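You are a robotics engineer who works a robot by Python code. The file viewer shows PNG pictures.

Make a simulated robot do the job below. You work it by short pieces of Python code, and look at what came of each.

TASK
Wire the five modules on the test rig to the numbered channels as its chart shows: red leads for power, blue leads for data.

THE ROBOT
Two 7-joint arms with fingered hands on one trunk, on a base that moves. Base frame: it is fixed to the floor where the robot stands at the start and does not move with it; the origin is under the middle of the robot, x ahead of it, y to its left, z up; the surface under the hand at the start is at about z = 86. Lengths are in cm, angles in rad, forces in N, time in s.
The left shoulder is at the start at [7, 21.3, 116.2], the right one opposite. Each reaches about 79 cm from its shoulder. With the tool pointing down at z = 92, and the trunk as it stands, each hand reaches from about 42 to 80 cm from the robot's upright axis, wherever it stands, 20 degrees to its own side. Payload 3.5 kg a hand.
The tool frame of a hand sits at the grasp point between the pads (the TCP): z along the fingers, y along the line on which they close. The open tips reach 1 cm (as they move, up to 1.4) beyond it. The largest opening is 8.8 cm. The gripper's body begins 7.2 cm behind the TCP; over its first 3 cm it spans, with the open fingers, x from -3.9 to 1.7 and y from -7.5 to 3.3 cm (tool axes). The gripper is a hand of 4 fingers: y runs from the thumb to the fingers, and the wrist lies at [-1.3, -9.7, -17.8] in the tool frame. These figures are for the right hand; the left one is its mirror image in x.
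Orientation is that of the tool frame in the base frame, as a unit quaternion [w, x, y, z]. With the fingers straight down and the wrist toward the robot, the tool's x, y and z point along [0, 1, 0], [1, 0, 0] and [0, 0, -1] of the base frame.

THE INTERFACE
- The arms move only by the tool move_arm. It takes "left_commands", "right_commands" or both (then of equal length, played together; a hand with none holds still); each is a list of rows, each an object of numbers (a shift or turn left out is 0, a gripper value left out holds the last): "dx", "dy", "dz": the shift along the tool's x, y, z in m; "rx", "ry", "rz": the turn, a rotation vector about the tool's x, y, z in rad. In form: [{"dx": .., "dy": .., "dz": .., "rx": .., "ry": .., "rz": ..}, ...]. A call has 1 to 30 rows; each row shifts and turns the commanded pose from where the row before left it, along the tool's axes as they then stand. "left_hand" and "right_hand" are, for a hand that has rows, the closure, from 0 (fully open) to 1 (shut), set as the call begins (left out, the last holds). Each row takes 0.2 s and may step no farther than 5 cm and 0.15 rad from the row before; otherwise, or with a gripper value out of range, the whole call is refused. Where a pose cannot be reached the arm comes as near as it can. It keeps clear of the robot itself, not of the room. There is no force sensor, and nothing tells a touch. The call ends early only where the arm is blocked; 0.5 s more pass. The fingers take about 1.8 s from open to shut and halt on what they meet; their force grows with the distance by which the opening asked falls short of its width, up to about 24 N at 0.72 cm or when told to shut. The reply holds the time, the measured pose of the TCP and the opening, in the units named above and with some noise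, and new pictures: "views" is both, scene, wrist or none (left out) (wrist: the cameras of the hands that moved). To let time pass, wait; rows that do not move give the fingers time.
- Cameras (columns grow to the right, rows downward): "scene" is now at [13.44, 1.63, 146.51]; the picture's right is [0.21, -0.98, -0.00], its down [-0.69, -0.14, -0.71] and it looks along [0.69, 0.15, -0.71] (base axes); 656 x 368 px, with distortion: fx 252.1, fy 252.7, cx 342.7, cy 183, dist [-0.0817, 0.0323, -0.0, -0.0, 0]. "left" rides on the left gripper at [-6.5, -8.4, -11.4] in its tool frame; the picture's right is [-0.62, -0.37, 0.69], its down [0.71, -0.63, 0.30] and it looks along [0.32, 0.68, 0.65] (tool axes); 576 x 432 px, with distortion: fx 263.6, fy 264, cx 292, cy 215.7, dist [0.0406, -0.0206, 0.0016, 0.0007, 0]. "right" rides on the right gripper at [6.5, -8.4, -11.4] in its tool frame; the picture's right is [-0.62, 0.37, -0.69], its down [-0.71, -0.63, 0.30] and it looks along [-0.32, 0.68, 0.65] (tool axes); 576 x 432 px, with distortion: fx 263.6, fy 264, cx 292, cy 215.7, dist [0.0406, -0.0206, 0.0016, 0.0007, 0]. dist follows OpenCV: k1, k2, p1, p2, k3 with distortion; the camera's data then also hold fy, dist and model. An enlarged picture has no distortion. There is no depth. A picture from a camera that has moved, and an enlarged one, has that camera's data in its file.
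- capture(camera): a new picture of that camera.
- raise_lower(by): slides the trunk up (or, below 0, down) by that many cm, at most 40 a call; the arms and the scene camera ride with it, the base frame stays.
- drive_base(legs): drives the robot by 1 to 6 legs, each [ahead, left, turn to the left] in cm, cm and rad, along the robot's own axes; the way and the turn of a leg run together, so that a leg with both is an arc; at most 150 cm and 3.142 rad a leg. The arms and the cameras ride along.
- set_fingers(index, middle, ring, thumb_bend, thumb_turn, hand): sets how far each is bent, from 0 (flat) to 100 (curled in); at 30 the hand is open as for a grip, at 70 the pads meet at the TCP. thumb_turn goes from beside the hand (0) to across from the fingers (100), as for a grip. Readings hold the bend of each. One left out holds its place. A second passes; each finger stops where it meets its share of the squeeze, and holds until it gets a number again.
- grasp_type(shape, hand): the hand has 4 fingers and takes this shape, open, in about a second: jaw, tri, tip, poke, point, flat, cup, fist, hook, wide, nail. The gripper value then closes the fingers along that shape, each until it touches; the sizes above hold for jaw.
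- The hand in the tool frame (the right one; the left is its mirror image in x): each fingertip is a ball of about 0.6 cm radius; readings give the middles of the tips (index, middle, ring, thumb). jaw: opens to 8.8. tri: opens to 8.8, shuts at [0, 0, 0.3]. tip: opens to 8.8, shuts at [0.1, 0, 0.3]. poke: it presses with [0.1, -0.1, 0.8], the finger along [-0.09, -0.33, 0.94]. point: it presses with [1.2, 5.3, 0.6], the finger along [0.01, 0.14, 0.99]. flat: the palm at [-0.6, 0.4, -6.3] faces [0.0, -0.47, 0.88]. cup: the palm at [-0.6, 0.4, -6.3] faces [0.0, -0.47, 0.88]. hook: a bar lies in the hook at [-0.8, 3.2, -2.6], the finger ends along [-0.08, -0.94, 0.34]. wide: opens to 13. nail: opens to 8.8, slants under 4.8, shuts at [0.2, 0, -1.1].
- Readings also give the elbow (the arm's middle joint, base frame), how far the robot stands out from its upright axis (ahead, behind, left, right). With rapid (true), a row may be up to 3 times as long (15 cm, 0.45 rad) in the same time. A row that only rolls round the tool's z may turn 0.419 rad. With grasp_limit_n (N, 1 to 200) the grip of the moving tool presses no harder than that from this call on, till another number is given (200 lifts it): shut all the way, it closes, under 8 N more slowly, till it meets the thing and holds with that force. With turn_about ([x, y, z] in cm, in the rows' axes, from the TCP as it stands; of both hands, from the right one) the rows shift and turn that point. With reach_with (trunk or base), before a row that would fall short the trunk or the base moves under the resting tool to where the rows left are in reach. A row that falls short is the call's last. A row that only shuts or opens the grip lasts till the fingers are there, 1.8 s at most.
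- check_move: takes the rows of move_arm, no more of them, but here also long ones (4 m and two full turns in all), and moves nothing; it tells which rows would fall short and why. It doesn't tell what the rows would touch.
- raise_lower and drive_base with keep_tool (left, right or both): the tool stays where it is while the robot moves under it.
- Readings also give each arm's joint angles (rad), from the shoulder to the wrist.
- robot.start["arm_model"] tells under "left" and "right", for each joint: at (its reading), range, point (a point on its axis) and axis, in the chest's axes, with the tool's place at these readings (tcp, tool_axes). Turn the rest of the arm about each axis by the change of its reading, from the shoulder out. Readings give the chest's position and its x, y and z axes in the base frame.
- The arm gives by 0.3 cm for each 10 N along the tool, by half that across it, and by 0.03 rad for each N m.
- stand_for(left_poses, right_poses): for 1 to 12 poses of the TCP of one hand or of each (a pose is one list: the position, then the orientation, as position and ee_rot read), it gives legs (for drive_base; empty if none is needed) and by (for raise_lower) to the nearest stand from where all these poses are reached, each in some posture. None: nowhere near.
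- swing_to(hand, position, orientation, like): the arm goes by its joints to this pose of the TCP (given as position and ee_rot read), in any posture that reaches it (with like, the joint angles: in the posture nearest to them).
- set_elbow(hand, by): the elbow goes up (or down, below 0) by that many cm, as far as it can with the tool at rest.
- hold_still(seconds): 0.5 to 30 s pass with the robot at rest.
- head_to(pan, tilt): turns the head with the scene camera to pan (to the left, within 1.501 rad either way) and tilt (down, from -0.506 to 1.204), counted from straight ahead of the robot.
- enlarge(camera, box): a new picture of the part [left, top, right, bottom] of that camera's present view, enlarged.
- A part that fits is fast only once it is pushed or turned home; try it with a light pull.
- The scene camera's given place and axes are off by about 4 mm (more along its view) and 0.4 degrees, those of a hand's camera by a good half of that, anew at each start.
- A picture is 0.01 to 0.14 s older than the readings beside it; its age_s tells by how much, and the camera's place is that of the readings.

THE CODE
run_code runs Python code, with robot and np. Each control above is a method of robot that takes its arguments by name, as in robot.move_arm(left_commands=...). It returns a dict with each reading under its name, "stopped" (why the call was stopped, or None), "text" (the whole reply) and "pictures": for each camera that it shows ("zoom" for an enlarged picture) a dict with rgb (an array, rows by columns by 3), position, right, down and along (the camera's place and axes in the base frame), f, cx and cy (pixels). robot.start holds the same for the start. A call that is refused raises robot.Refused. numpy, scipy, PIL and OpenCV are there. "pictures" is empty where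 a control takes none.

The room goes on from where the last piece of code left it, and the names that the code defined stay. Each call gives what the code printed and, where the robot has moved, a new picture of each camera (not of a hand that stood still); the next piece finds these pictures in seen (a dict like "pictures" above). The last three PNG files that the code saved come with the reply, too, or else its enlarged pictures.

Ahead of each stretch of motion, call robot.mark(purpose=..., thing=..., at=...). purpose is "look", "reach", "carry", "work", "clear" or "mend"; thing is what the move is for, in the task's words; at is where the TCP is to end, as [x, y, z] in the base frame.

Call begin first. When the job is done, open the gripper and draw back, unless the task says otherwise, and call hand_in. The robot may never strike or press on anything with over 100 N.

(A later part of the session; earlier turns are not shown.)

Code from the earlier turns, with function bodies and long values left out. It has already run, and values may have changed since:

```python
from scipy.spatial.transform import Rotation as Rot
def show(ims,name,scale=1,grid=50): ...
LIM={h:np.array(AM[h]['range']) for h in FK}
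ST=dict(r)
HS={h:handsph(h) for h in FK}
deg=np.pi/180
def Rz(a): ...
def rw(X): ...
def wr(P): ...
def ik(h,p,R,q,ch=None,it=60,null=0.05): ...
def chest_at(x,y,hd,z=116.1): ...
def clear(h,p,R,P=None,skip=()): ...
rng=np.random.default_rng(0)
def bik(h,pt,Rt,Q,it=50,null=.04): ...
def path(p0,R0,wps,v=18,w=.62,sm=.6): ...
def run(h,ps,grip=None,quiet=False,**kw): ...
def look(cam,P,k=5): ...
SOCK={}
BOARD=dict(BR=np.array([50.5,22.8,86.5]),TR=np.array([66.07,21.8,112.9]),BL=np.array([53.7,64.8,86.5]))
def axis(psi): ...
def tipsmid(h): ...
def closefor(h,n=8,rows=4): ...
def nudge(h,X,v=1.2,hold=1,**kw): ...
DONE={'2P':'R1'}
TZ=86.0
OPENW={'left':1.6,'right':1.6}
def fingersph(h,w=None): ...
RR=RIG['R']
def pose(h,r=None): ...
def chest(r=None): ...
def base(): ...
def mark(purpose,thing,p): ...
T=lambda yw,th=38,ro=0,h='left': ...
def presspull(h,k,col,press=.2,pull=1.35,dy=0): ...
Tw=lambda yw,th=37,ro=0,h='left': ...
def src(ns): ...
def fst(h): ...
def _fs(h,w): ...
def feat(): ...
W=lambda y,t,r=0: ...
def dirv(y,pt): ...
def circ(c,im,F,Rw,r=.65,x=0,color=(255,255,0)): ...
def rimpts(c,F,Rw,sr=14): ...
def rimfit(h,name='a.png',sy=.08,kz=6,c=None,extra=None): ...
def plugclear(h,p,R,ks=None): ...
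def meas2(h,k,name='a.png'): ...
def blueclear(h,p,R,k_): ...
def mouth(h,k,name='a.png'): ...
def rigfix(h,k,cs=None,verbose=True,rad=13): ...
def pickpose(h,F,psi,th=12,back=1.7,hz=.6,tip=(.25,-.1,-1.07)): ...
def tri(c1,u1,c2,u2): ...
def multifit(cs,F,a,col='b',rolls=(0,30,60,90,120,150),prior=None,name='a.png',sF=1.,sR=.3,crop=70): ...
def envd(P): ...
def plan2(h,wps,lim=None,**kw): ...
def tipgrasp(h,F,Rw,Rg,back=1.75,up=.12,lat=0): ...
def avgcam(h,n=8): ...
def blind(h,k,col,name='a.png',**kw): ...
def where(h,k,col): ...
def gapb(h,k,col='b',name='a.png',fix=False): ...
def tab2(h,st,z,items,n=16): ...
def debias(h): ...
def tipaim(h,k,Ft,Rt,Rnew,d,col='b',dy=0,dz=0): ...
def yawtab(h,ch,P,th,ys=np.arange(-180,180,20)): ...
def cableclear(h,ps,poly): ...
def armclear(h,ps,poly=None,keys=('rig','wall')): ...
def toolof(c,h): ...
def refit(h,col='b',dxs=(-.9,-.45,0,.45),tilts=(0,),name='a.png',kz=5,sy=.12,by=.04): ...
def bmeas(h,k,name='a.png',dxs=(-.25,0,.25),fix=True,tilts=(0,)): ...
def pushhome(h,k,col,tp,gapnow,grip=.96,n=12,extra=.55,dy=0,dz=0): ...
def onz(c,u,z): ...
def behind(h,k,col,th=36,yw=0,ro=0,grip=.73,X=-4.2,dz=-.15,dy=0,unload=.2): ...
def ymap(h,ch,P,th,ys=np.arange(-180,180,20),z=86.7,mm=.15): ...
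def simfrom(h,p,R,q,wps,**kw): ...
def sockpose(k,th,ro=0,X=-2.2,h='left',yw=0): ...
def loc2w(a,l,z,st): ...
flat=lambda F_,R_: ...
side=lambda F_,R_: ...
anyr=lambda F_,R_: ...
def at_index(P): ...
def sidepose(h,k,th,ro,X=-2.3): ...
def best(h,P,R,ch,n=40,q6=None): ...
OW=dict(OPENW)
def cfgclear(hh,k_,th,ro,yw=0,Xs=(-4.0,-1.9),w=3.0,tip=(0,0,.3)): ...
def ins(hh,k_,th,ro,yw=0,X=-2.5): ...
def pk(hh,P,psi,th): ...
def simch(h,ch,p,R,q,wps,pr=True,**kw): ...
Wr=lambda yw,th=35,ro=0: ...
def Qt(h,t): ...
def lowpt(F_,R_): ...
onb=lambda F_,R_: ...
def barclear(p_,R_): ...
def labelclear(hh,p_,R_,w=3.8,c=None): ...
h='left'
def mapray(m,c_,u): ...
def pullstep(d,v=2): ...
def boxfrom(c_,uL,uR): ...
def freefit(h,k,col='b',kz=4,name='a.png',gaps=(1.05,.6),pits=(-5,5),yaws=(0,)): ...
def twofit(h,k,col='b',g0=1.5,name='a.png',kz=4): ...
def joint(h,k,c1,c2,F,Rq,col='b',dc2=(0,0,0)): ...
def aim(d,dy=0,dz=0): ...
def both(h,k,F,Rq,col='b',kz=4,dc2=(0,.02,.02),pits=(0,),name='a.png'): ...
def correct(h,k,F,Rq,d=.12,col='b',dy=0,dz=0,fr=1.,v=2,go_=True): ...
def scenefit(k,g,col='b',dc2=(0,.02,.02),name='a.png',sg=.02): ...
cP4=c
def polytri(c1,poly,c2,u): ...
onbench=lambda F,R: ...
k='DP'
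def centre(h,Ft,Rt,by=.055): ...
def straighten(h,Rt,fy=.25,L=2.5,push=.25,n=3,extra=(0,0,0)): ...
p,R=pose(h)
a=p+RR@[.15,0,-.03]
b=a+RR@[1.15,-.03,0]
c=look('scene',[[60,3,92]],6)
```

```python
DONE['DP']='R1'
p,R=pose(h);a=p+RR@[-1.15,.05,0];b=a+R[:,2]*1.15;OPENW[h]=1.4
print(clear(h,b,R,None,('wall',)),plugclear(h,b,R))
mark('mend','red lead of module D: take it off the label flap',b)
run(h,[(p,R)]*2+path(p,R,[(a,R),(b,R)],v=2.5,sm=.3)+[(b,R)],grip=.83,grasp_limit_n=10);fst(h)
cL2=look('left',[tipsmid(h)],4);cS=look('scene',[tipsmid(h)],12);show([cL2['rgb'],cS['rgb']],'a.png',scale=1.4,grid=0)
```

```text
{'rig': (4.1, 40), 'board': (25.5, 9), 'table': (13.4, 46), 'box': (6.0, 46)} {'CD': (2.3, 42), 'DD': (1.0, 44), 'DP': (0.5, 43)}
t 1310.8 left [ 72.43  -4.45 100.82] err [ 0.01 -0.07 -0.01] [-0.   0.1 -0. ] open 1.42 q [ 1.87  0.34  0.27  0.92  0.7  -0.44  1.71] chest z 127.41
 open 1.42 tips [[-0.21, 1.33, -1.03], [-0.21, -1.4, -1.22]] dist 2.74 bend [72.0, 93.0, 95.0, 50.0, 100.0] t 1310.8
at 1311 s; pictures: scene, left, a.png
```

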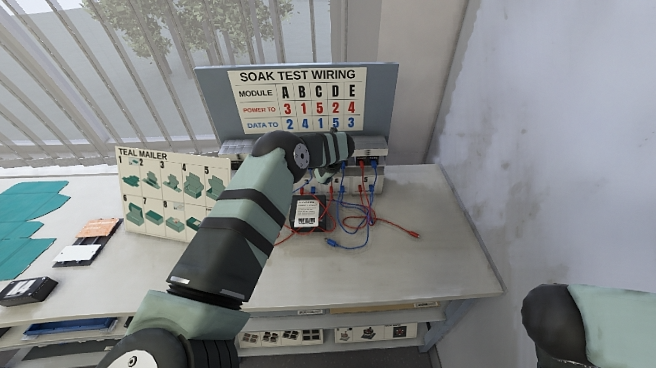

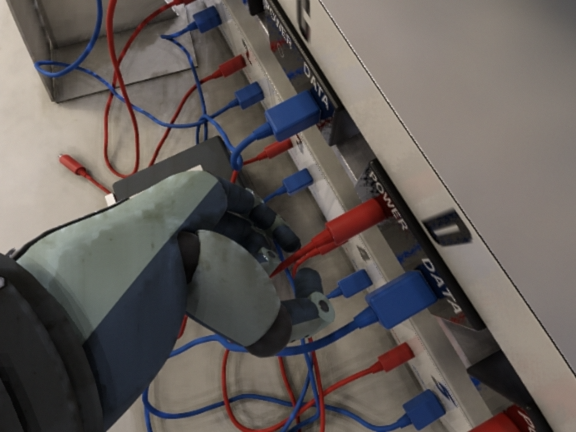

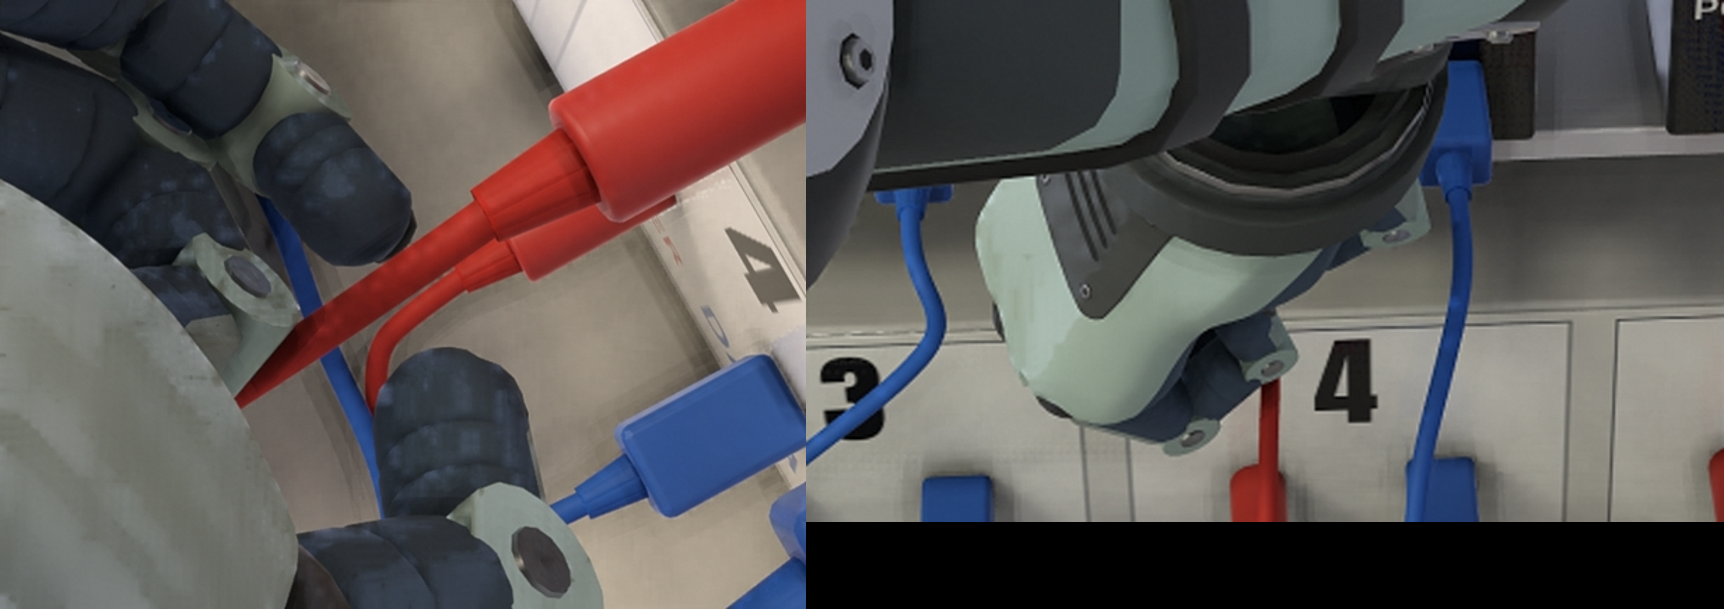

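```python
p,R=pose(h);b=p+R[:,2]*.35+RR@[-.2,0,0]
run(h,path(p,R,[(b,R)],v=1.5,sm=.2)+[(b,R)],quiet=True);closefor(h,10,4);fst(h)
cL2=look('left',[tipsmid(h)],4);show([cL2['rgb']],'a.png',scale=1.4,grid=0)
```

```text
t 1313.6 open 0.0 [-0.42  0.25 -1.   -0.14 -0.38 -1.04]
 open 0.0 tips [[-0.42, 0.25, -1.0], [-0.14, -0.38, -1.04]] dist 0.69 bend [76.0, 94.0, 96.0, 58.0, 100.0] t 1313.6
at 1315 s; pictures: scene, left, a.png
```

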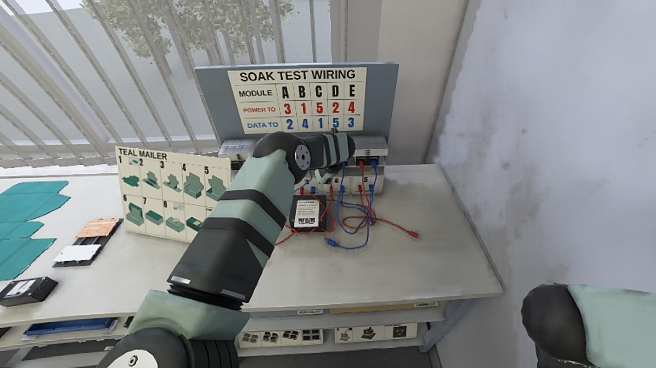

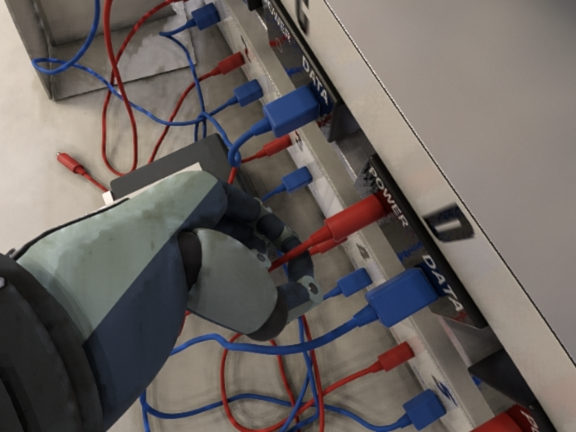

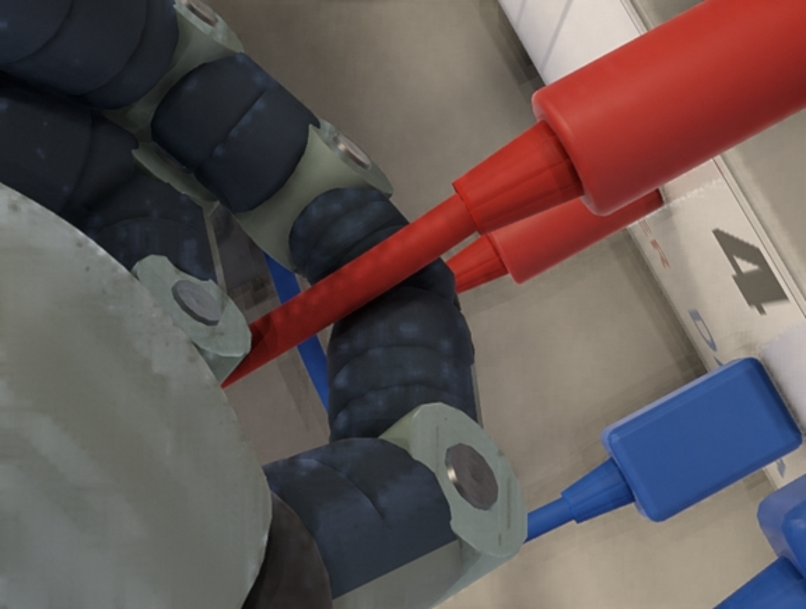

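```python
tl=np.array([-.28,-.07,-1.03]);ring=lambda P,R_:(np.array(P,float)-R_@tl,R_)
OPENW[h]=0.
wps=[ring((66,-3.2,99.6),T(0,28,-20,h)),ring((60.5,-2,98.6),T(-8,22,-8,h)),ring((57.3,1.5,99.0),T(-28,16,0,h))]
ps=plan2(h,wps,v=6)
if plan2.ok: run(h,ps);fst(h)
c=look('scene',[[60,3,93]],5);show([c['rgb']],'a.png',scale=1.8,grid=0)
```

```text
sim rows 18 err 0.00 margin 0.54 q [ 2.1   0.23  0.12  1.73  0.85 -0.01  1.45] elbow [ 37.  -1. 139.] {'rig': (4.3, 40, 0), 'board': (20.7, 46, 17), 'table': (11.6, 46, 10), 'wall': (40.3, 49, 10), 'box': (4.0, 46, 8)} 
check: every row is in reach 
t 1321.8 left [57.4   1.62 97.85] err [ 0.06  0.06 -0.08] [-0.   0.1  0.3] open 0.0 q [ 2.1   0.22  0.11  1.74  0.84 -0.    1.46] chest z 127.25
 open 0.0 tips [[-0.2, 0.21, -0.98], [-0.2, -0.32, -1.16]] dist 0.56 bend [76.0, 100.0, 100.0, 57.0, 100.0] t 1321.8
at 1323 s; pictures: scene, left, a.png
```

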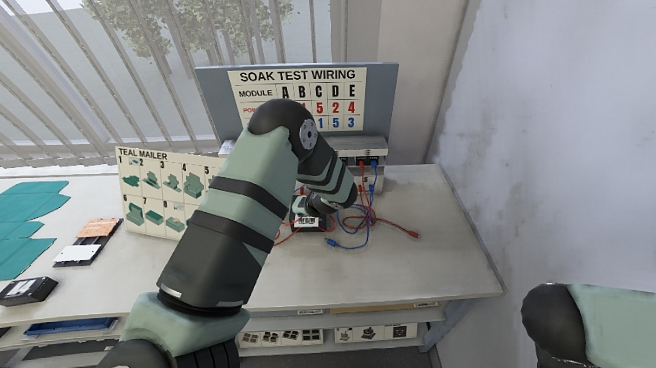

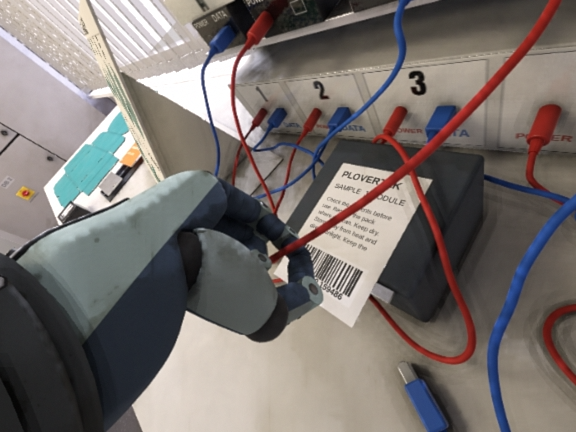

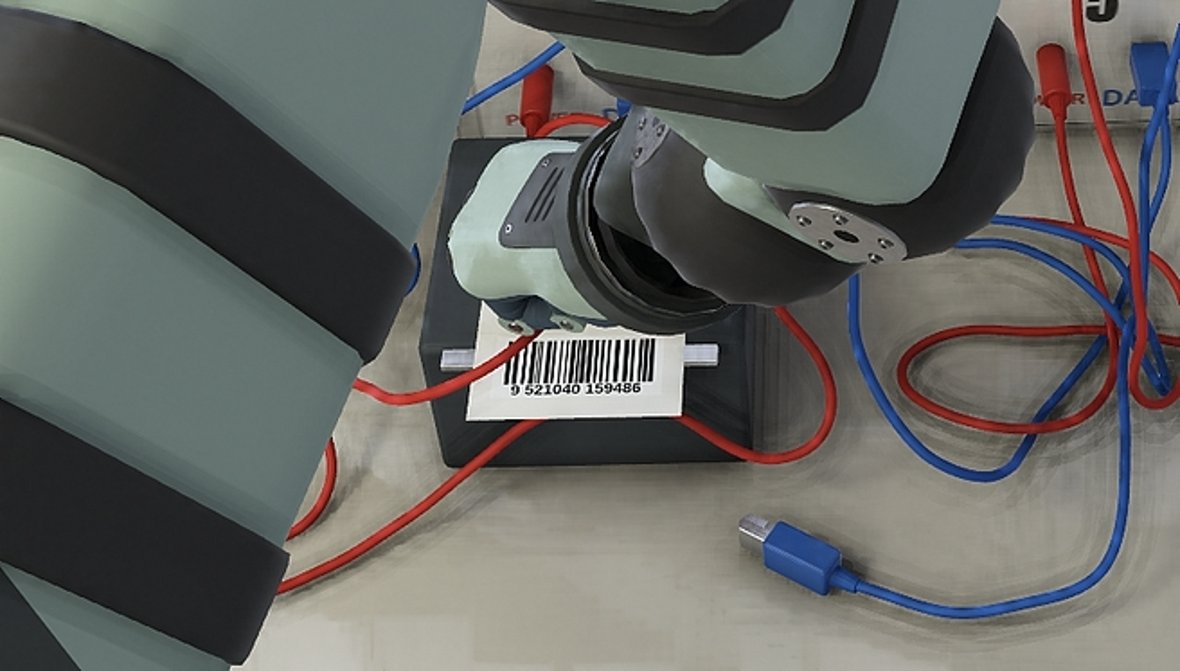

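```python
wps=[ring((58,8,98.3),T(-55,12,0,h)),ring((57.5,16,95.3),T(-72,8,0,h))]
ps=plan2(h,wps,v=7);print(plugclear(h,*ps[-1]))
if plan2.ok:
    run(h,ps);p,R=pose(h);OPENW[h]=2.4
    mark('clear','red lead of module D',p+[-3,-1,9])
    ps=plan2(h,[(p+[-.5,0,3],R,6),(p+[-4,-1,9],R)],v=12)
    run(h,[(p,R)]*3+ps,grip=.75)
c=look('scene',[[60,8,91]],4);show([c['rgb']],'a.png',scale=1.8,grid=0)
```

```text
sim rows 14 err 0.00 margin 0.62 q [ 2.22  0.61 -0.44  1.81 -0.02  0.39  0.24] elbow [ 37.  13. 139.] {'rig': (13.8, 42, 12), 'board': (5.2, 32, 13), 'table': (8.7, 40, 12), 'wall': (44.6, 49, 0), 'box': (3.6, 40, 7)} 
check: every row is in reach 
{}
t 1328.7 left [57.49 16.19 94.11] err [-0.02  0.04 -0.13] [-0.2  0.1 -0.1] open 0.0 q [ 2.22  0.63 -0.43  1.82 -0.    0.4   0.23] chest z 127.31
sim rows 9 err 0.00 margin 0.42 q [ 2.49  0.37 -0.67  2.1  -0.12  0.34  0.29] elbow [ 32.   9. 147.] {'rig': (12.7, 42, 0), 'board': (5.2, 32, 0), 'table': (8.6, 40, 0), 'wall': (60.8, 36, 8), 'box': (6.4, 43, 0)} 
check: every row is in reach 
t 1332.8 left [ 53.44  15.17 103.11] err [-0.05 -0.02  0.  ] [-0.2 -0.  -0.1] open 2.22 q [ 2.58  0.48 -0.6   2.1   0.02  0.35  0.22] chest z 127.32
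at 1333 s; pictures: scene, left, a.png
```

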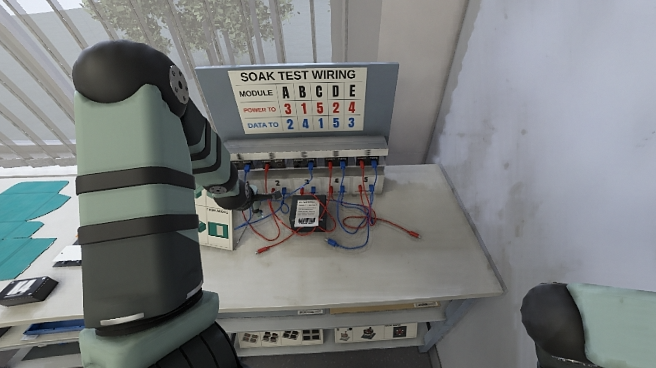

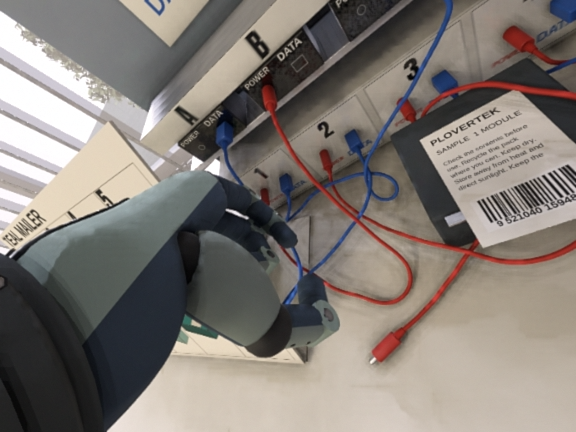

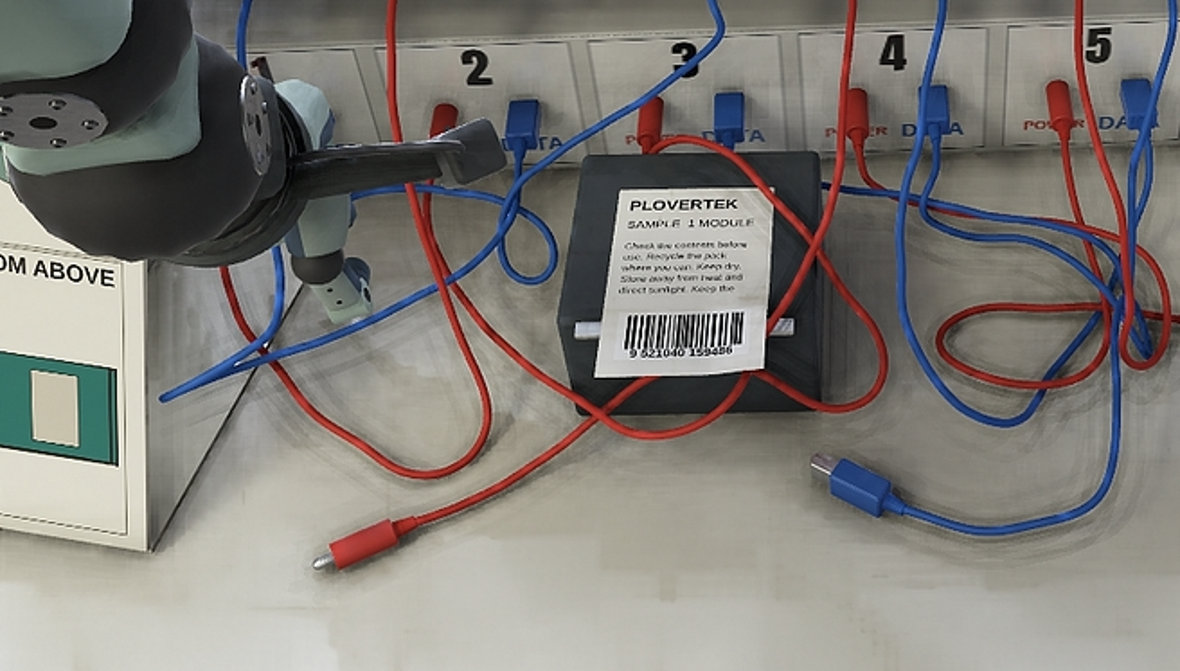

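```python
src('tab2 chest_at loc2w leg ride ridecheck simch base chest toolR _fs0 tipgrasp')
print(base(),pose('right'),OW)
```

```text
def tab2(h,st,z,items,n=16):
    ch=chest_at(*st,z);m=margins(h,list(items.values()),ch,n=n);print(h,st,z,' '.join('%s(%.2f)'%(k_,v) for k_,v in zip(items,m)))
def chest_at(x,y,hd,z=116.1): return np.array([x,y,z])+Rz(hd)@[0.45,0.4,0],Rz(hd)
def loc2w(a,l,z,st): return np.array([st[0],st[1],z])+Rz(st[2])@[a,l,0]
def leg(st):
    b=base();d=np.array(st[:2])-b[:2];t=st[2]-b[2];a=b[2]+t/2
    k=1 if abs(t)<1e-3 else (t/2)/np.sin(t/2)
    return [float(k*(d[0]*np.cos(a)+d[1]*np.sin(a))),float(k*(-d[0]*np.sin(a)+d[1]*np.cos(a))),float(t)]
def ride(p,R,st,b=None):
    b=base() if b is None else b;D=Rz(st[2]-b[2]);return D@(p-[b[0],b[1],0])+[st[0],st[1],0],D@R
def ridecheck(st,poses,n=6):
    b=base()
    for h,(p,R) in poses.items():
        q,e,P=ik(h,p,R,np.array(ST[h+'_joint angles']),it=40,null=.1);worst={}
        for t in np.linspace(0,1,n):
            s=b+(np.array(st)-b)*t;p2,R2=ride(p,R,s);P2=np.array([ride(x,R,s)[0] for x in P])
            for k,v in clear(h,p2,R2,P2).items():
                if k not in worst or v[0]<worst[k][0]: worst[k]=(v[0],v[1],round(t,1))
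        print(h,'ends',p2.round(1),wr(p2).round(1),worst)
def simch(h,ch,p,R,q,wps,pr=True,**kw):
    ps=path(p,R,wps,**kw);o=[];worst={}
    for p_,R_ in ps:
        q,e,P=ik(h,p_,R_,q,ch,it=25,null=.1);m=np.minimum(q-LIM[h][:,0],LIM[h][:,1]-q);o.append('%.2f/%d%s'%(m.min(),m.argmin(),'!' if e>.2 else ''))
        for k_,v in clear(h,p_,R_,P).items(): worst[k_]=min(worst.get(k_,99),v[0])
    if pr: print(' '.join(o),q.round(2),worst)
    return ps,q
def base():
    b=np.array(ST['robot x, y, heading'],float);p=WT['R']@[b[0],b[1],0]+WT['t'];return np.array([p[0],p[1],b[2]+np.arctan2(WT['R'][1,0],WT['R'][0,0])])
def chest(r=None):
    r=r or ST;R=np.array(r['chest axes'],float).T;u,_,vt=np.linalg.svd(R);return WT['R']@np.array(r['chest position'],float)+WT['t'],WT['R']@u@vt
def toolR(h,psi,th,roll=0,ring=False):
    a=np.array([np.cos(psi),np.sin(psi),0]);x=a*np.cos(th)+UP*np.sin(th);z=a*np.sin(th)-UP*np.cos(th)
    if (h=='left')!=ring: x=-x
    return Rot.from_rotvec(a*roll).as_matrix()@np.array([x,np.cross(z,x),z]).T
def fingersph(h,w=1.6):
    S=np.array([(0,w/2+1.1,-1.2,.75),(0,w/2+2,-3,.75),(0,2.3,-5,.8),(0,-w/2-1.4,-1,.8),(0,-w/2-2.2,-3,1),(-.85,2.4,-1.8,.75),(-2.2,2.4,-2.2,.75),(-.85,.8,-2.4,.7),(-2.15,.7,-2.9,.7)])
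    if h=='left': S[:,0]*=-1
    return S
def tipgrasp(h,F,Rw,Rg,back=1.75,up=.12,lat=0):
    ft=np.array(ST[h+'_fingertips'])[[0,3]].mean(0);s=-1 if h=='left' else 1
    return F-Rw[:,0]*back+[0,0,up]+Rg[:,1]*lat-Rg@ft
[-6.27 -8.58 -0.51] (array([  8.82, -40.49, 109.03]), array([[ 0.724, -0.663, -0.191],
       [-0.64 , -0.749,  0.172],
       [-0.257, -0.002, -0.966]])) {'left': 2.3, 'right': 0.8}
at 1333 s; pictures: none, as the robot has not moved
```

```python
def tryclear(hh,k_,th,ro,yw,shape,Xs,w,ks):
    old=ST[hh+'_shape'];ST[hh+'_shape']=shape;OPENW[hh]=w;Rg=T(yw,th,ro,hh);o={};s=-1 if hh=='left' else 1
    tip=np.array([.25*s,-.15,-1.07]) if shape=='nail' else np.array([0,0,.3])
    for X in Xs:
        q_=rw(SOCK[k_]+[X,0,0])-Rg@tip
        for kk,v in {**plugclear(hh,q_,Rg,ks),**clear(hh,q_,Rg,None,('wall',))}.items():
            if kk not in o or v[0]<o[kk][0]: o[kk]=v
    ST[hh+'_shape']=old;return {a:b for a,b in o.items() if b[0]<2.2},round(float(wr(q_+Rg@[6.5*s,-8.4,-11.4])[0]),1)
print('AP')
for ro in (30,45,60,75,90,105):
    for th in (22,30,38,46): print(ro,th,tryclear('right','AP',th,ro,0,'nail',(-4.0,-2.6,-1.8),2.0,['AD','BP','BD']))
print('BD')
for ro,th in ((90,26),(90,30),(90,35),(90,40)): print(ro,th,tryclear('right','BD',th,ro,0,'tip',(-3,-2.2),1.4,['BP','CD','DP']))
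for ro,th in ((0,37),(14,37),(25,37),(35,37)): print(ro,th,tryclear('right','BD',th,ro,0,'tip',(-4,-3.2),2.2,['BP','CD','DP']))
```

```text
AP
30 22 ({'AD': (-1.3, 42), 'rig': (1.2, 40), 'board': (-2.1, 30)}, 0.1)
30 30 ({'AD': (-1.4, 42), 'rig': (1.2, 40), 'board': (-2.7, 30)}, -1.6)
30 38 ({'AD': (-1.4, 42), 'rig': (1.2, 40), 'board': (-2.7, 30)}, -3.2)
30 46 ({'AD': (-1.2, 42), 'rig': (1.2, 40), 'board': (-2.4, 30)}, -4.9)
45 22 ({'AD': (-0.6, 42), 'rig': (1.2, 40), 'board': (-1.5, 30)}, 0.1)
45 30 ({'AD': (-0.5, 42), 'rig': (1.2, 40), 'board': (-2.1, 30)}, -1.6)
45 38 ({'AD': (-0.3, 42), 'rig': (1.2, 40), 'board': (-2.7, 30)}, -3.2)
45 46 ({'AD': (-0.1, 42), 'rig': (1.2, 40), 'board': (-2.8, 30)}, -4.9)
60 22 ({'AD': (-0.4, 33), 'rig': (1.2, 40), 'board': (-1.1, 23)}, 0.1)
60 30 ({'AD': (-0.4, 33), 'rig': (1.2, 40), 'board': (-1.2, 30)}, -1.6)
60 38 ({'AD': (-0.2, 33), 'rig': (1.2, 40), 'board': (-2.0, 30)}, -3.2)
60 46 ({'AD': (0.2, 33), 'rig': (1.2, 40), 'board': (-2.6, 30)}, -4.9)
75 22 ({'AD': (-1.1, 33), 'rig': (1.2, 40), 'board': (0.4, 23)}, 0.1)
75 30 ({'AD': (-1.0, 33), 'rig': (1.2, 40), 'board': (-0.4, 21)}, -1.6)
75 38 ({'AD': (-0.5, 33), 'rig': (1.2, 40), 'board': (-1.0, 19)}, -3.2)
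75 46 ({'AD': (0.0, 33), 'rig': (1.2, 40), 'board': (-1.6, 30)}, -4.9)
90 22 ({'AD': (-0.7, 33), 'rig': (0.9, 36), 'BP': (1.8, 7)}, 0.1)
90 30 ({'AD': (-0.6, 33), 'rig': (1.2, 40), 'board': (1.7, 21)}, -1.6)
90 38 ({'AD': (-0.2, 33), 'rig': (1.2, 40), 'board': (0.6, 21)}, -3.2)
90 46 ({'AD': (0.3, 33), 'rig': (1.2, 40), 'board': (-0.6, 21)}, -4.9)
105 22 ({'AD': (-0.6, 31), 'BP': (-0.4, 5), 'BD': (1.3, 4), 'rig': (-2.7, 36)}, 0.1)
105 30 ({'AD': (-0.3, 31), 'BD': (2.1, 36), 'rig': (-0.9, 36), 'BP': (0.9, 5)}, -1.6)
105 38 ({'AD': (-0.0, 34), 'BD': (2.1, 36), 'rig': (0.9, 36), 'board': (2.0, 30)}, -3.2)
105 46 ({'AD': (0.3, 34), 'rig': (1.2, 40), 'board': (0.8, 30)}, -4.9)
BD
90 26 ({'CD': (1.8, 31), 'rig': (1.3, 36)}, -1.5)
90 30 ({'rig': (1.8, 36)}, -2.4)
90 35 ({'rig': (2.1, 43)}, -3.6)
90 40 ({}, -4.7)
0 37 ({'BP': (0.6, 43)}, -5.1)
14 37 ({'BP': (1.1, 43)}, -5.1)
25 37 ({'BP': (1.7, 43)}, -5.1)
35 37 ({'BP': (2.1, 43)}, -5.1)
at 1333 s; pictures: none, as the robot has not moved
```

```python
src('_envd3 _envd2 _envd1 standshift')
np.set_printoptions(linewidth=200,suppress=True)
print(np.c_[np.arange(len(HS['right'])),HS['right']].round(1).tolist())
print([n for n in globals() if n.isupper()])
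```

```text
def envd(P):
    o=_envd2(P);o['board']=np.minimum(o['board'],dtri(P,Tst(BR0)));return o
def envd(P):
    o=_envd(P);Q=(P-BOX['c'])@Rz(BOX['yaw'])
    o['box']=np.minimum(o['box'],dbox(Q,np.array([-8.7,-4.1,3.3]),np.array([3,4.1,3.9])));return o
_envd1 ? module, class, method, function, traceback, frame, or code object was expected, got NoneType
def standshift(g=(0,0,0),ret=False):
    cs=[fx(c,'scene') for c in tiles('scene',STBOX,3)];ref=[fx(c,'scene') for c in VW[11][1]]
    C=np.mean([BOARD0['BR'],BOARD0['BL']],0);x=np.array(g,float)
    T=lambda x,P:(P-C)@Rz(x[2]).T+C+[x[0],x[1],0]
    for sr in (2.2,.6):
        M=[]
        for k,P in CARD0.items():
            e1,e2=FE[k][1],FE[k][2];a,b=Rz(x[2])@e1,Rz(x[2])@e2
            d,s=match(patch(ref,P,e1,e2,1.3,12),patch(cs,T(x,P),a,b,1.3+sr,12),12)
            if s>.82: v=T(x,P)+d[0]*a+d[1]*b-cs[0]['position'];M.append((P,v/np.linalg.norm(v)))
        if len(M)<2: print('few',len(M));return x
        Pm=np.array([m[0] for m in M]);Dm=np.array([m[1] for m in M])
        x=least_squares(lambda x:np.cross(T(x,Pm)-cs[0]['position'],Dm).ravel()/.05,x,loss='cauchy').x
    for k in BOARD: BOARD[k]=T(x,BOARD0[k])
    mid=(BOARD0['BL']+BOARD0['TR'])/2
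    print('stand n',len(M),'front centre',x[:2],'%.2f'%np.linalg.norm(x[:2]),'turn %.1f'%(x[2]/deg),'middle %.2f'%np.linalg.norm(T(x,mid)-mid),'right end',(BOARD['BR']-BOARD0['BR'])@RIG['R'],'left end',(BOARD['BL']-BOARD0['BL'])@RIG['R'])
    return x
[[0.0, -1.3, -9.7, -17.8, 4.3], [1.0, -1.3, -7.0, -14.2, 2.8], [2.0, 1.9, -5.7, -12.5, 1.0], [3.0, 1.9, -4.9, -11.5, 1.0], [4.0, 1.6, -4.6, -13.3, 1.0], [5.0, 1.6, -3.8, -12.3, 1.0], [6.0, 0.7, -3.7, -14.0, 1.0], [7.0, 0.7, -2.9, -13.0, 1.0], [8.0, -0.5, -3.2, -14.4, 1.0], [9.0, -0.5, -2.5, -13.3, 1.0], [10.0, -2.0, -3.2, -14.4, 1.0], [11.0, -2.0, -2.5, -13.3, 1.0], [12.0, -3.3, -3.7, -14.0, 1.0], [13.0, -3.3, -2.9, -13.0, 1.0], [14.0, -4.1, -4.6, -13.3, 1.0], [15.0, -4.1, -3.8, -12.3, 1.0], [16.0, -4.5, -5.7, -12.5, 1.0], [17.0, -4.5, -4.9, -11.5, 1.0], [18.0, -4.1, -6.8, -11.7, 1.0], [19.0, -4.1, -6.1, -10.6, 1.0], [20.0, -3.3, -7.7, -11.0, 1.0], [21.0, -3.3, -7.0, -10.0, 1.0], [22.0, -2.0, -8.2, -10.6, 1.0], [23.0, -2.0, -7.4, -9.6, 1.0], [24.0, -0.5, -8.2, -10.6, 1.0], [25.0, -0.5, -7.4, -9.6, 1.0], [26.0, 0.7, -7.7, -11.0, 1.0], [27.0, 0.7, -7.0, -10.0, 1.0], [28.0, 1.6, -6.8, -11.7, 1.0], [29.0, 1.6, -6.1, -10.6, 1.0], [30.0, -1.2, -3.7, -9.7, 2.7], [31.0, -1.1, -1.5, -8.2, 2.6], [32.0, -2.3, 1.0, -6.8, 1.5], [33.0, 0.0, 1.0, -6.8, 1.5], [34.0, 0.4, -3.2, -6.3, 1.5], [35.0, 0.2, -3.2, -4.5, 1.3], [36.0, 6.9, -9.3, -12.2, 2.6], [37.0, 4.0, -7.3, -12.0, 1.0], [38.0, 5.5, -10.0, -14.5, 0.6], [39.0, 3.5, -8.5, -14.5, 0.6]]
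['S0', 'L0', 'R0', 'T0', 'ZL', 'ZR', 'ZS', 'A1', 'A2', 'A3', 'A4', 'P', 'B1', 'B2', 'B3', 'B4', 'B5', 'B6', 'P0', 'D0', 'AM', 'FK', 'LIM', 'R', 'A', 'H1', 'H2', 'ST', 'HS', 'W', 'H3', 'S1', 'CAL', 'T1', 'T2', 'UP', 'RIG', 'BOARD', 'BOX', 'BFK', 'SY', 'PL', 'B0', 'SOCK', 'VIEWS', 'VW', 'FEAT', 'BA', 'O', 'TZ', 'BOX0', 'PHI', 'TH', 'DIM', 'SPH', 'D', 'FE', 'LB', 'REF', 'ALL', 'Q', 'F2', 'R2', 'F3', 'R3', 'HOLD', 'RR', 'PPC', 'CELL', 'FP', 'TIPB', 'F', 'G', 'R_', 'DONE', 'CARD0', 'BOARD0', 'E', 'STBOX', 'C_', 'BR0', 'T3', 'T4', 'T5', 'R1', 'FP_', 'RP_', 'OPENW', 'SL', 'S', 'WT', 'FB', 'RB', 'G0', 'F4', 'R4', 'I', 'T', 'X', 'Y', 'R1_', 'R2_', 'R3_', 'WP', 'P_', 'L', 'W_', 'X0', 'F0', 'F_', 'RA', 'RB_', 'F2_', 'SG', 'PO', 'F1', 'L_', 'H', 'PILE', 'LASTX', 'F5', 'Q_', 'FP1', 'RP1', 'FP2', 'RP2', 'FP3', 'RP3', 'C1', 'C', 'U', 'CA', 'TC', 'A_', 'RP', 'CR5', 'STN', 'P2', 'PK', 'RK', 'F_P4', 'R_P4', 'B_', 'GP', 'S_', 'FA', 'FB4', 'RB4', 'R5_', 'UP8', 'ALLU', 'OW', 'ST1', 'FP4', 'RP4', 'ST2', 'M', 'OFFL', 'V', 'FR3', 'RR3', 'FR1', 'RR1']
at 1333 s; pictures: none, as the robot has not moved
```

```python
print({k_:v.round(1) for k_,v in BOARD.items()});print({k_:(wr(v)-SOCK['AP']).round(1) for k_,v in BOARD.items()})
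def mincl(hh,Rg,tipsrig,shape,w,ks,k_='AP',det=False):
    old=ST[hh+'_shape'];ST[hh+'_shape']=shape;S=np.r_[HS[hh],fingersph(hh,w)];ST[hh+'_shape']=old;s=-1 if hh=='left' else 1
    tip=np.array([.25*s,-.15,-1.07]) if shape=='nail' else np.array([0,0,.3])
    Wp=(S[:,:3]-tip)@Rg.T+rw(SOCK[k_]+tipsrig);rad=S[:,3].copy();rad[0]=4.0;E=envd(Wp);o={a:E[a]-rad for a in('rig','board')};Wd=wr(Wp)
    for kk in ks:
        X=Wd[:,0]-SOCK[kk][0];d=np.linalg.norm(Wd[:,1:]-SOCK[kk][1:],axis=1)
        o[kk]=np.minimum(np.hypot(np.maximum(d-(.8 if kk[1]=='D' else .65),0),np.maximum(-2.8-X,0)),np.hypot(np.maximum(d-.35,0),np.maximum(-4.5-X,0)))-rad
    o['rig'][40:]=9
    return {a:(round(float(v.min()),1),int(v.argmin())) for a,v in o.items() if v.min()<2} if det else min(v.min() for v in o.values())
res=[]
for hh in('left','right'):
  for ro in range(-120,121,10):
    for th in (0,8,16,24,32,40,48):
      for yw in (-24,-12,0,12,24):
        Rg=Rot.from_rotvec(RR[:,0]*ro*deg).as_matrix()@T(yw,th,0,hh)
        res.append((mincl(hh,Rg,np.array([-2.2,0,0]),'nail',1.4,['AD','BP','BD']),hh,ro,th,yw,Rg))
res.sort(key=lambda t:-t[0])
for mis in (10,20,30,45):
    print('misalignment up to',mis)
    for r_ in [r_ for r_ in res if np.hypot(r_[3]-8,r_[4])<=mis][:6]: print('  %.1f'%r_[0],r_[1:5],mincl(r_[1],r_[5],np.array([-2.2,0,0]),'nail',1.4,['AD','BP','BD'],det=True))
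```

```text
{'BR': array([49.4, 27.3, 86.4]), 'TR': array([ 64.9,  25.4, 112.8]), 'BL': array([55. , 69.1, 86.4])}
{'BR': array([-24.1,  -0. , -16.2]), 'TR': array([-8.9, -3.5, 10.2]), 'BL': array([-14.2,  40.9, -16.2])}
misalignment up to 10
  0.6 ('left', -20, 0, 0) {'rig': (0.6, 34), 'board': (0.7, 17), 'AD': (1.0, 44)}
  0.6 ('right', -90, 0, 0) {'rig': (0.6, 34), 'board': (0.6, 32)}
  0.5 ('right', -100, 0, 0) {'rig': (0.5, 34), 'board': (0.6, 32)}
  0.5 ('right', -80, 0, 0) {'rig': (0.6, 34), 'board': (0.5, 32)}
  0.4 ('left', -30, 0, 0) {'rig': (0.6, 34), 'board': (0.4, 17), 'AD': (1.6, 44)}
  0.4 ('right', -70, 0, 0) {'rig': (0.7, 34), 'board': (0.4, 32)}
misalignment up to 20
  0.8 ('right', -90, 0, 12) {'rig': (0.8, 33), 'board': (0.9, 32)}
  0.8 ('right', -100, 0, 12) {'rig': (0.8, 33), 'board': (0.8, 31)}
  0.7 ('right', -80, 0, 12) {'rig': (0.7, 33), 'board': (0.7, 32)}
  0.6 ('right', -70, 0, 12) {'rig': (0.7, 33), 'board': (0.6, 32)}
  0.6 ('left', -20, 8, 12) {'rig': (0.6, 34), 'board': (0.6, 17), 'AD': (0.9, 44)}
  0.6 ('left', -20, 0, 0) {'rig': (0.6, 34), 'board': (0.7, 17), 'AD': (1.0, 44)}
misalignment up to 30
  0.8 ('right', -90, 0, 12) {'rig': (0.8, 33), 'board': (0.9, 32)}
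  0.8 ('right', -100, 0, 12) {'rig': (0.8, 33), 'board': (0.8, 31)}
  0.7 ('right', -80, 0, 12) {'rig': (0.7, 33), 'board': (0.7, 32)}
  0.6 ('right', -70, 0, 12) {'rig': (0.7, 33), 'board': (0.6, 32)}
  0.6 ('left', -20, 8, 12) {'rig': (0.6, 34), 'board': (0.6, 17), 'AD': (0.9, 44)}
  0.6 ('left', -20, 0, 0) {'rig': (0.6, 34), 'board': (0.7, 17), 'AD': (1.0, 44)}
misalignment up to 45
  1.0 ('left', 120, 48, 12) {'rig': (1.5, 36), 'AD': (1.0, 42)}
  1.0 ('left', 90, 48, -12) {'board': (1.4, 15), 'AD': (1.0, 33)}
  1.0 ('left', 80, 48, 0) {'AD': (1.0, 34)}
  0.9 ('left', 110, 48, 12) {'rig': (1.5, 36), 'AD': (0.9, 33)}
  0.9 ('left', 80, 48, 12) {'rig': (1.5, 36), 'AD': (0.9, 33)}
  0.9 ('left', 80, 48, -12) {'board': (1.3, 15), 'AD': (0.9, 34)}
at 1333 s; pictures: none, as the robot has not moved
```

```python
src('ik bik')
cs_=robot.capture(camera='scene')['pictures']['scene'];cp,cR=chest();CAMOFF=cR.T@(np.array(cs_['position'])-cp);print(CAMOFF,ST['head pan, tilt'])
q,e,P=ik(h,*pose(h),np.array(ST[h+'_joint angles']));print(P.round(1))
```

```text
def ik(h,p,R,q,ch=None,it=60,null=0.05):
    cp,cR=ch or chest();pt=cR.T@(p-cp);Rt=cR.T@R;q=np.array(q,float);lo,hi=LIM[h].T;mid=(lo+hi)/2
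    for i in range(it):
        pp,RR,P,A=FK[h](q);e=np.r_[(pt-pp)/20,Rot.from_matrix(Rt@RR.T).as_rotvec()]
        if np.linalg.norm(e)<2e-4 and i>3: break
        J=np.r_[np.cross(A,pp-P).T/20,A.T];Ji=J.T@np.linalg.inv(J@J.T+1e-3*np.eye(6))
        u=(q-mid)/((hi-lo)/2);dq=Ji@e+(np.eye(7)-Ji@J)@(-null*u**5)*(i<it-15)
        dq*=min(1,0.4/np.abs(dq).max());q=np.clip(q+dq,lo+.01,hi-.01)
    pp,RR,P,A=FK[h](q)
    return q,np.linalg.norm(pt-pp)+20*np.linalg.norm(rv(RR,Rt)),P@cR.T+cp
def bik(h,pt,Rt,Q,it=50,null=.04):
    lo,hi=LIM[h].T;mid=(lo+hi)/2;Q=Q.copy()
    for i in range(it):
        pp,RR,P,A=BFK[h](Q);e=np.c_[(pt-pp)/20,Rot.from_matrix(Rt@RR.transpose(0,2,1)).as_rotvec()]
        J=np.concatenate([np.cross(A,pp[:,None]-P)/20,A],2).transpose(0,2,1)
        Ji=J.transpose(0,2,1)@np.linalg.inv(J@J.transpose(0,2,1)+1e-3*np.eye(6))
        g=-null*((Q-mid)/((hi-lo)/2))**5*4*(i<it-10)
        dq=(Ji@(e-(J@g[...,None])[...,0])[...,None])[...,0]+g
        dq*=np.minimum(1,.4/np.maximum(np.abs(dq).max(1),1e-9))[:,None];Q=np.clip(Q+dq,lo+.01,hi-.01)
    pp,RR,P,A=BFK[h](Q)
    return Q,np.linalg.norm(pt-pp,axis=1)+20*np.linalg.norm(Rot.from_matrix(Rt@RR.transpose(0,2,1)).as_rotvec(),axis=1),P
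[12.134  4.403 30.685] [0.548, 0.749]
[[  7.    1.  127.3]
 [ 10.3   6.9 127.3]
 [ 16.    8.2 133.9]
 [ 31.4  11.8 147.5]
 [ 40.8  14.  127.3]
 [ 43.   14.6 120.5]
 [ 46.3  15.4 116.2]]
at 1333 s; pictures: none, as the robot has not moved
```

```python
def TL(yw,th,ro,hh='left'): return Rot.from_rotvec(RR[:,0]*ro*deg).as_matrix()@T(yw,th,0,hh)
tn=np.array([-.25,-.15,-1.07])
def at(k_,X,Rg): return rw(SOCK[k_]+np.array(X,float))-Rg@tn,Rg
def segd(A,B,C,D):
    t=np.linspace(0,1,40)[:,None];P1=A+t*(B-A);P2=C+t*(D-C);return np.linalg.norm(P1[:,None]-P2[None],axis=2).min()
def camat(st,z,tgt):
    ch=chest_at(*st,z);d=tgt-ch[0];pan=np.arctan2(d[1],d[0])-st[2]
    return ch[0]+Rz(st[2])@(np.array([4.9,0,30.7])+Rz(pan)@[8.45,0,0]),pan
def vis(st,z,P,pR,tgt):
    C,pan=camat(st,z,tgt);a=min(segd(C,tgt,P[1],P[3])-6,segd(C,tgt,P[3],(P[3]+P[4])/2)-5.8,segd(C,tgt,(P[3]+P[4])/2,P[5])-4.6)
    L_=np.linspace(C,tgt,150)[:-3];S=np.r_[HS['left'],fingersph('left',1.4)];Wp=S[:,:3]@pR[1].T+pR[0]
    b=(np.linalg.norm(Wp[:,None]-L_[None],axis=2).min(1)-S[:,3]);return a,b.min(),int(b.argmin()),envd(L_)['board'].min()
pAP=at('AP',[-2.3,0,0],TL(4,3,-20));tgt=rw(SOCK['AP']+[-.2,0,0])
items={'AP':pAP,'APb':at('AP',[-4,0,0],TL(4,-6,-20)),'pick':pickpose('left',(49.5,19),125,11),'unw':(np.array([39,-4,91.]),Tw(125,11,0)),'high':(np.array([42,2,118.]),Tw(70,11,0)),'high2':(np.array([45,18,116.]),Tw(20,11,0))}
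for st in [(0,-8,-.3),(4,-8,-.3),(8,-8,-.3),(8,-11,0),(4,-11,0),(8,-11,-.5),(8,-4,-.6),(4,0,-.6),(8,4,-.7),(0,-4,0),(-2,0,-.3)]:
    ch=chest_at(*st,127.2);lo,hi=LIM[h].T;pt=np.repeat([ch[1].T@(pAP[0]-ch[0])],40,0);Rt_=np.repeat([ch[1].T@pAP[1]],40,0)
    Q_,e,P=bik(h,pt,Rt_,lo+(hi-lo)*rng.uniform(.15,.85,(40,7)),null=.01);m=np.minimum(Q_-lo,hi-Q_).min(1);P=P@ch[1].T+ch[0];ok=(e<.15)&(m>.15)
    if not ok.any(): print(st,'no');continue
    V=np.array([vis(st,127.2,P[i],pAP,tgt) for i in np.where(ok)[0]]);mm=m[ok];i=mm.argmax();j=V[:,0].argmax()
    print(st,'best margin %.2f'%mm[i],V[i].round(1),'elbow',P[ok][i][3].round(0),'| best view: margin %.2f'%mm[j],V[j].round(1),P[ok][j][3].round(0));tab2(h,st,127.2,items)
```

```text
(0, -8, -0.3) best margin 0.39 [-2.   0.4 43.   0.9] elbow [ 42.  17. 128.] | best view: margin 0.32 [-0.8  0.4 43.   0.9] [ 42.  18. 127.]
left (0, -8, -0.3) 127.2 AP(0.39) APb(-1.00) pick(0.75) unw(0.52) high(0.34) high2(0.19)
(4, -8, -0.3) best margin 0.87 [-0.8  0.4 35.   1. ] elbow [ 45.  17. 134.] | best view: margin 0.84 [-0.6  0.4 35.   1. ] [ 45.  17. 134.]
left (4, -8, -0.3) 127.2 AP(0.82) APb(0.83) pick(0.58) unw(0.60) high(0.34) high2(0.11)
(8, -8, -0.3) best margin 0.84 [ 0.   0.3 35.   1.2] elbow [ 48.  17. 139.] | best view: margin 0.21 [ 3.5  0.3 35.   1.2] [ 47.  23. 134.]
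left (8, -8, -0.3) 127.2 AP(0.84) APb(0.89) pick(0.54) unw(0.52) high(0.18) high2(-1.00)
(8, -11, 0) best margin 0.59 [-1.4  0.3 35.   1.4] elbow [ 44.  17. 131.] | best view: margin 0.44 [ 1.   0.3 35.   1.4] [ 44.  19. 129.]
left (8, -11, 0) 127.2 AP(0.58) APb(0.58) pick(0.59) unw(0.58) high(0.27) high2(0.22)
(4, -11, 0) no
(8, -11, -0.5) best margin 0.91 [-5.2  0.3 35.   1.7] elbow [ 52.   9. 137.] | best view: margin 0.17 [ 2.5  0.3 35.   1.7] [ 48.  22. 134.]
left (8, -11, -0.5) 127.2 AP(0.80) APb(0.82) pick(0.59) unw(0.34) high(0.12) high2(-1.00)
(8, -4, -0.6) best margin 0.85 [-4.5  0.3 35.   0.9] elbow [ 53.   9. 139.] | best view: margin 0.39 [ 2.   0.3 35.   0.9] [ 49.  25. 139.]
left (8, -4, -0.6) 127.2 AP(0.85) APb(0.75) pick(0.09) unw(0.37) high(0.05) high2(-1.00)
(4, 0, -0.6) best margin 0.85 [-4.8  0.4 35.   0.3] elbow [ 50.  13. 138.] | best view: margin 0.67 [-0.7  0.4 35.   0.3] [ 48.  20. 140.]
left (4, 0, -0.6) 127.2 AP(0.83) APb(0.79) pick(0.59) unw(0.55) high(0.12) high2(-1.00)
(8, 4, -0.7) best margin 0.74 [-3.6  0.3 35.  -0.1] elbow [ 54.  10. 139.] | best view: margin 0.25 [ 3.3  0.3 35.  -0.1] [ 51.  31. 138.]
left (8, 4, -0.7) 127.2 AP(0.72) APb(0.79) pick(0.59) unw(0.42) high(0.09) high2(-1.00)
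(0, -4, 0) no
(-2, 0, -0.3) best margin 0.17 [-1.9  0.5 43.  -0.1] elbow [ 41.  22. 124.] | best view: margin 0.17 [-1.9  0.5 43.  -0.1] [ 41.  22. 124.]
left (-2, 0, -0.3) 127.2 AP(0.17) APb(-1.00) pick(0.71) unw(0.53) high(0.30) high2(0.32)
at 1333 s; pictures: none, as the robot has not moved
```

```python
FP4n,RP4n=multifit([cP4],onz(cP4,(268,175),TZ+.8),axis(65*deg),col='b',rolls=(0,90),prior=lambda F,R:np.r_[(F[2]-TZ-(.8 if abs(R[2,1])>.7 else .6))/.03,R[2,0]/.03],name=None)
Li={'AP':pAP,'APb':at('AP',[-4,0,0],TL(4,-6,-20)),'R2b':pickpose('left',(49.5,19),125,11),'unw':(np.array([39,-4,91.]),Tw(125,11,0)),'high':(np.array([42,2,114.]),Tw(70,11,0)),'R4a':pickpose('left',(58.5,-34),-118,11),'CP':at('CP',[-2,0,0],T(0,22,-30)),'CPb':at('CP',[-4,0,0],T(0,30,-30))}
Ri={'P4':pk('right',(55.8,-3.7),65,32),'lift':(np.array([62,-6,104.]),Tw(45,30,40,'right')),'BD':ins('right','BD',30,90,0,-2.1),'BD3':ins('right','BD',30,90,0,-3.5),'BDb':ins('right','BD',37,25,0,-3.3),'BDb4':ins('right','BD',37,45,0,-3.3)}
for st in [(8,-11,-.2),(8,-11,0),(8,-8,-.1),(8,-8,.1),(8,-11,.2),(8,-4,0),(8,-4,.2),(5,-6,-.1),(8,0,0)]:
    tab2('left',st,127.2,Li,n=20);tab2('right',st,127.2,Ri,n=20)
```

```text
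86 [55.22 -3.66 86.8 ] yaw 63 pitch -0 roll -86
  71 [55.37 -3.61 86.6 ] yaw 63 pitch -0 roll -14
left (8, -11, -0.2) 127.2 AP(0.82) APb(0.74) R2b(0.71) unw(0.56) high(0.19) R4a(0.41) CP(0.62) CPb(0.70)
right (8, -11, -0.2) 127.2 P4(0.52) lift(0.33) BD(-1.00) BD3(-1.00) BDb(-1.00) BDb4(-1.00)
left (8, -11, 0) 127.2 AP(0.59) APb(0.58) R2b(0.24) unw(0.43) high(0.25) R4a(0.07) CP(0.51) CPb(0.57)
right (8, -11, 0) 127.2 P4(0.74) lift(0.59) BD(-1.00) BD3(0.05) BDb(-1.00) BDb4(-1.00)
left (8, -8, -0.1) 127.2 AP(0.70) APb(0.66) R2b(0.21) unw(0.63) high(0.24) R4a(0.11) CP(0.60) CPb(0.57)
right (8, -8, -0.1) 127.2 P4(0.70) lift(0.55) BD(-1.00) BD3(-1.00) BDb(-1.00) BDb4(-1.00)
left (8, -8, 0.1) 127.2 AP(0.44) APb(0.22) R2b(0.46) unw(0.35) high(0.12) R4a(-1.00) CP(0.29) CPb(0.42)
right (8, -8, 0.1) 127.2 P4(0.68) lift(0.75) BD(0.38) BD3(0.44) BDb(-1.00) BDb4(-1.00)
left (8, -11, 0.2) 127.2 AP(-1.00) APb(-1.00) R2b(0.43) unw(0.17) high(0.03) R4a(-1.00) CP(0.13) CPb(0.34)
right (8, -11, 0.2) 127.2 P4(0.68) lift(0.73) BD(0.47) BD3(0.51) BDb(-1.00) BDb4(-1.00)
left (8, -4, 0) 127.2 AP(0.50) APb(0.45) R2b(0.48) unw(0.46) high(0.17) R4a(-1.00) CP(0.38) CPb(0.44)
right (8, -4, 0) 127.2 P4(0.68) lift(0.71) BD(0.33) BD3(0.39) BDb(-1.00) BDb4(-1.00)
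left (8, -4, 0.2) 127.2 AP(-1.00) APb(-1.00) R2b(0.30) unw(0.10) high(-1.00) R4a(-1.00) CP(-1.00) CPb(0.15)
right (8, -4, 0.2) 127.2 P4(0.54) lift(0.63) BD(0.72) BD3(0.76) BDb(0.06) BDb4(0.23)
left (5, -6, -0.1) 127.2 AP(0.60) APb(0.59) R2b(0.64) unw(0.53) high(0.27) R4a(-1.00) CP(0.50) CPb(0.54)
right (5, -6, -0.1) 127.2 P4(0.72) lift(0.55) BD(-1.00) BD3(-1.00) BDb(-1.00) BDb4(-1.00)
left (8, 0, 0) 127.2 AP(0.44) APb(0.39) R2b(0.45) unw(0.35) high(0.05) R4a(-1.00) CP(0.26) CPb(0.35)
right (8, 0, 0) 127.2 P4(0.61) lift(0.80) BD(0.48) BD3(0.53) BDb(-1.00) BDb4(0.03)
at 1333 s; pictures: none, as the robot has not moved
```

```python
c=look('scene',[[50,18,86.6]],12);show([c['rgb']],'a.png',scale=1.3);cR2=c
stA=(7,-8.5,-.22);chA=chest_at(*stA,127.2);lo,hi=LIM[h].T
pg,Rg=pickpose('left',(49.5,19),125,11);pt=np.repeat([chA[1].T@(pg-chA[0])],60,0);Rt_=np.repeat([chA[1].T@Rg],60,0)
Q_,e,P=bik(h,pt,Rt_,lo+(hi-lo)*rng.uniform(.05,.95,(60,7)));m=np.minimum(Q_-lo,hi-Q_).min(1);P=P@chA[1].T+chA[0]
seen_=[]
for i in np.argsort(-m):
    if e[i]<.15 and m[i]>.1 and all(np.abs(Q_[i]-s).max()>.7 for s in seen_): seen_.append(Q_[i]);print('%.2f'%m[i],Q_[i].round(2),P[i][3].round(0),P[i][5].round(0),clear(h,pg,Rg,P[i],('wall','table')))
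```

```text
0.74 [ 1.69  0.33 -0.3   1.29 -0.64 -0.99 -2.26] [ 48.  15. 128.] [ 61.  19. 103.] {'rig': (9.3, 0), 'board': (-1.9, 36), 'box': (5.2, 17)}
0.22 [ 1.47  0.69  0.87  1.1   1.24 -0.82  2.78] [ 46.  23. 123.] [ 61.  19. 103.] {'rig': (8.5, 49), 'board': (-1.9, 36), 'box': (5.2, 17)}
at 1333 s; pictures: a.png
```

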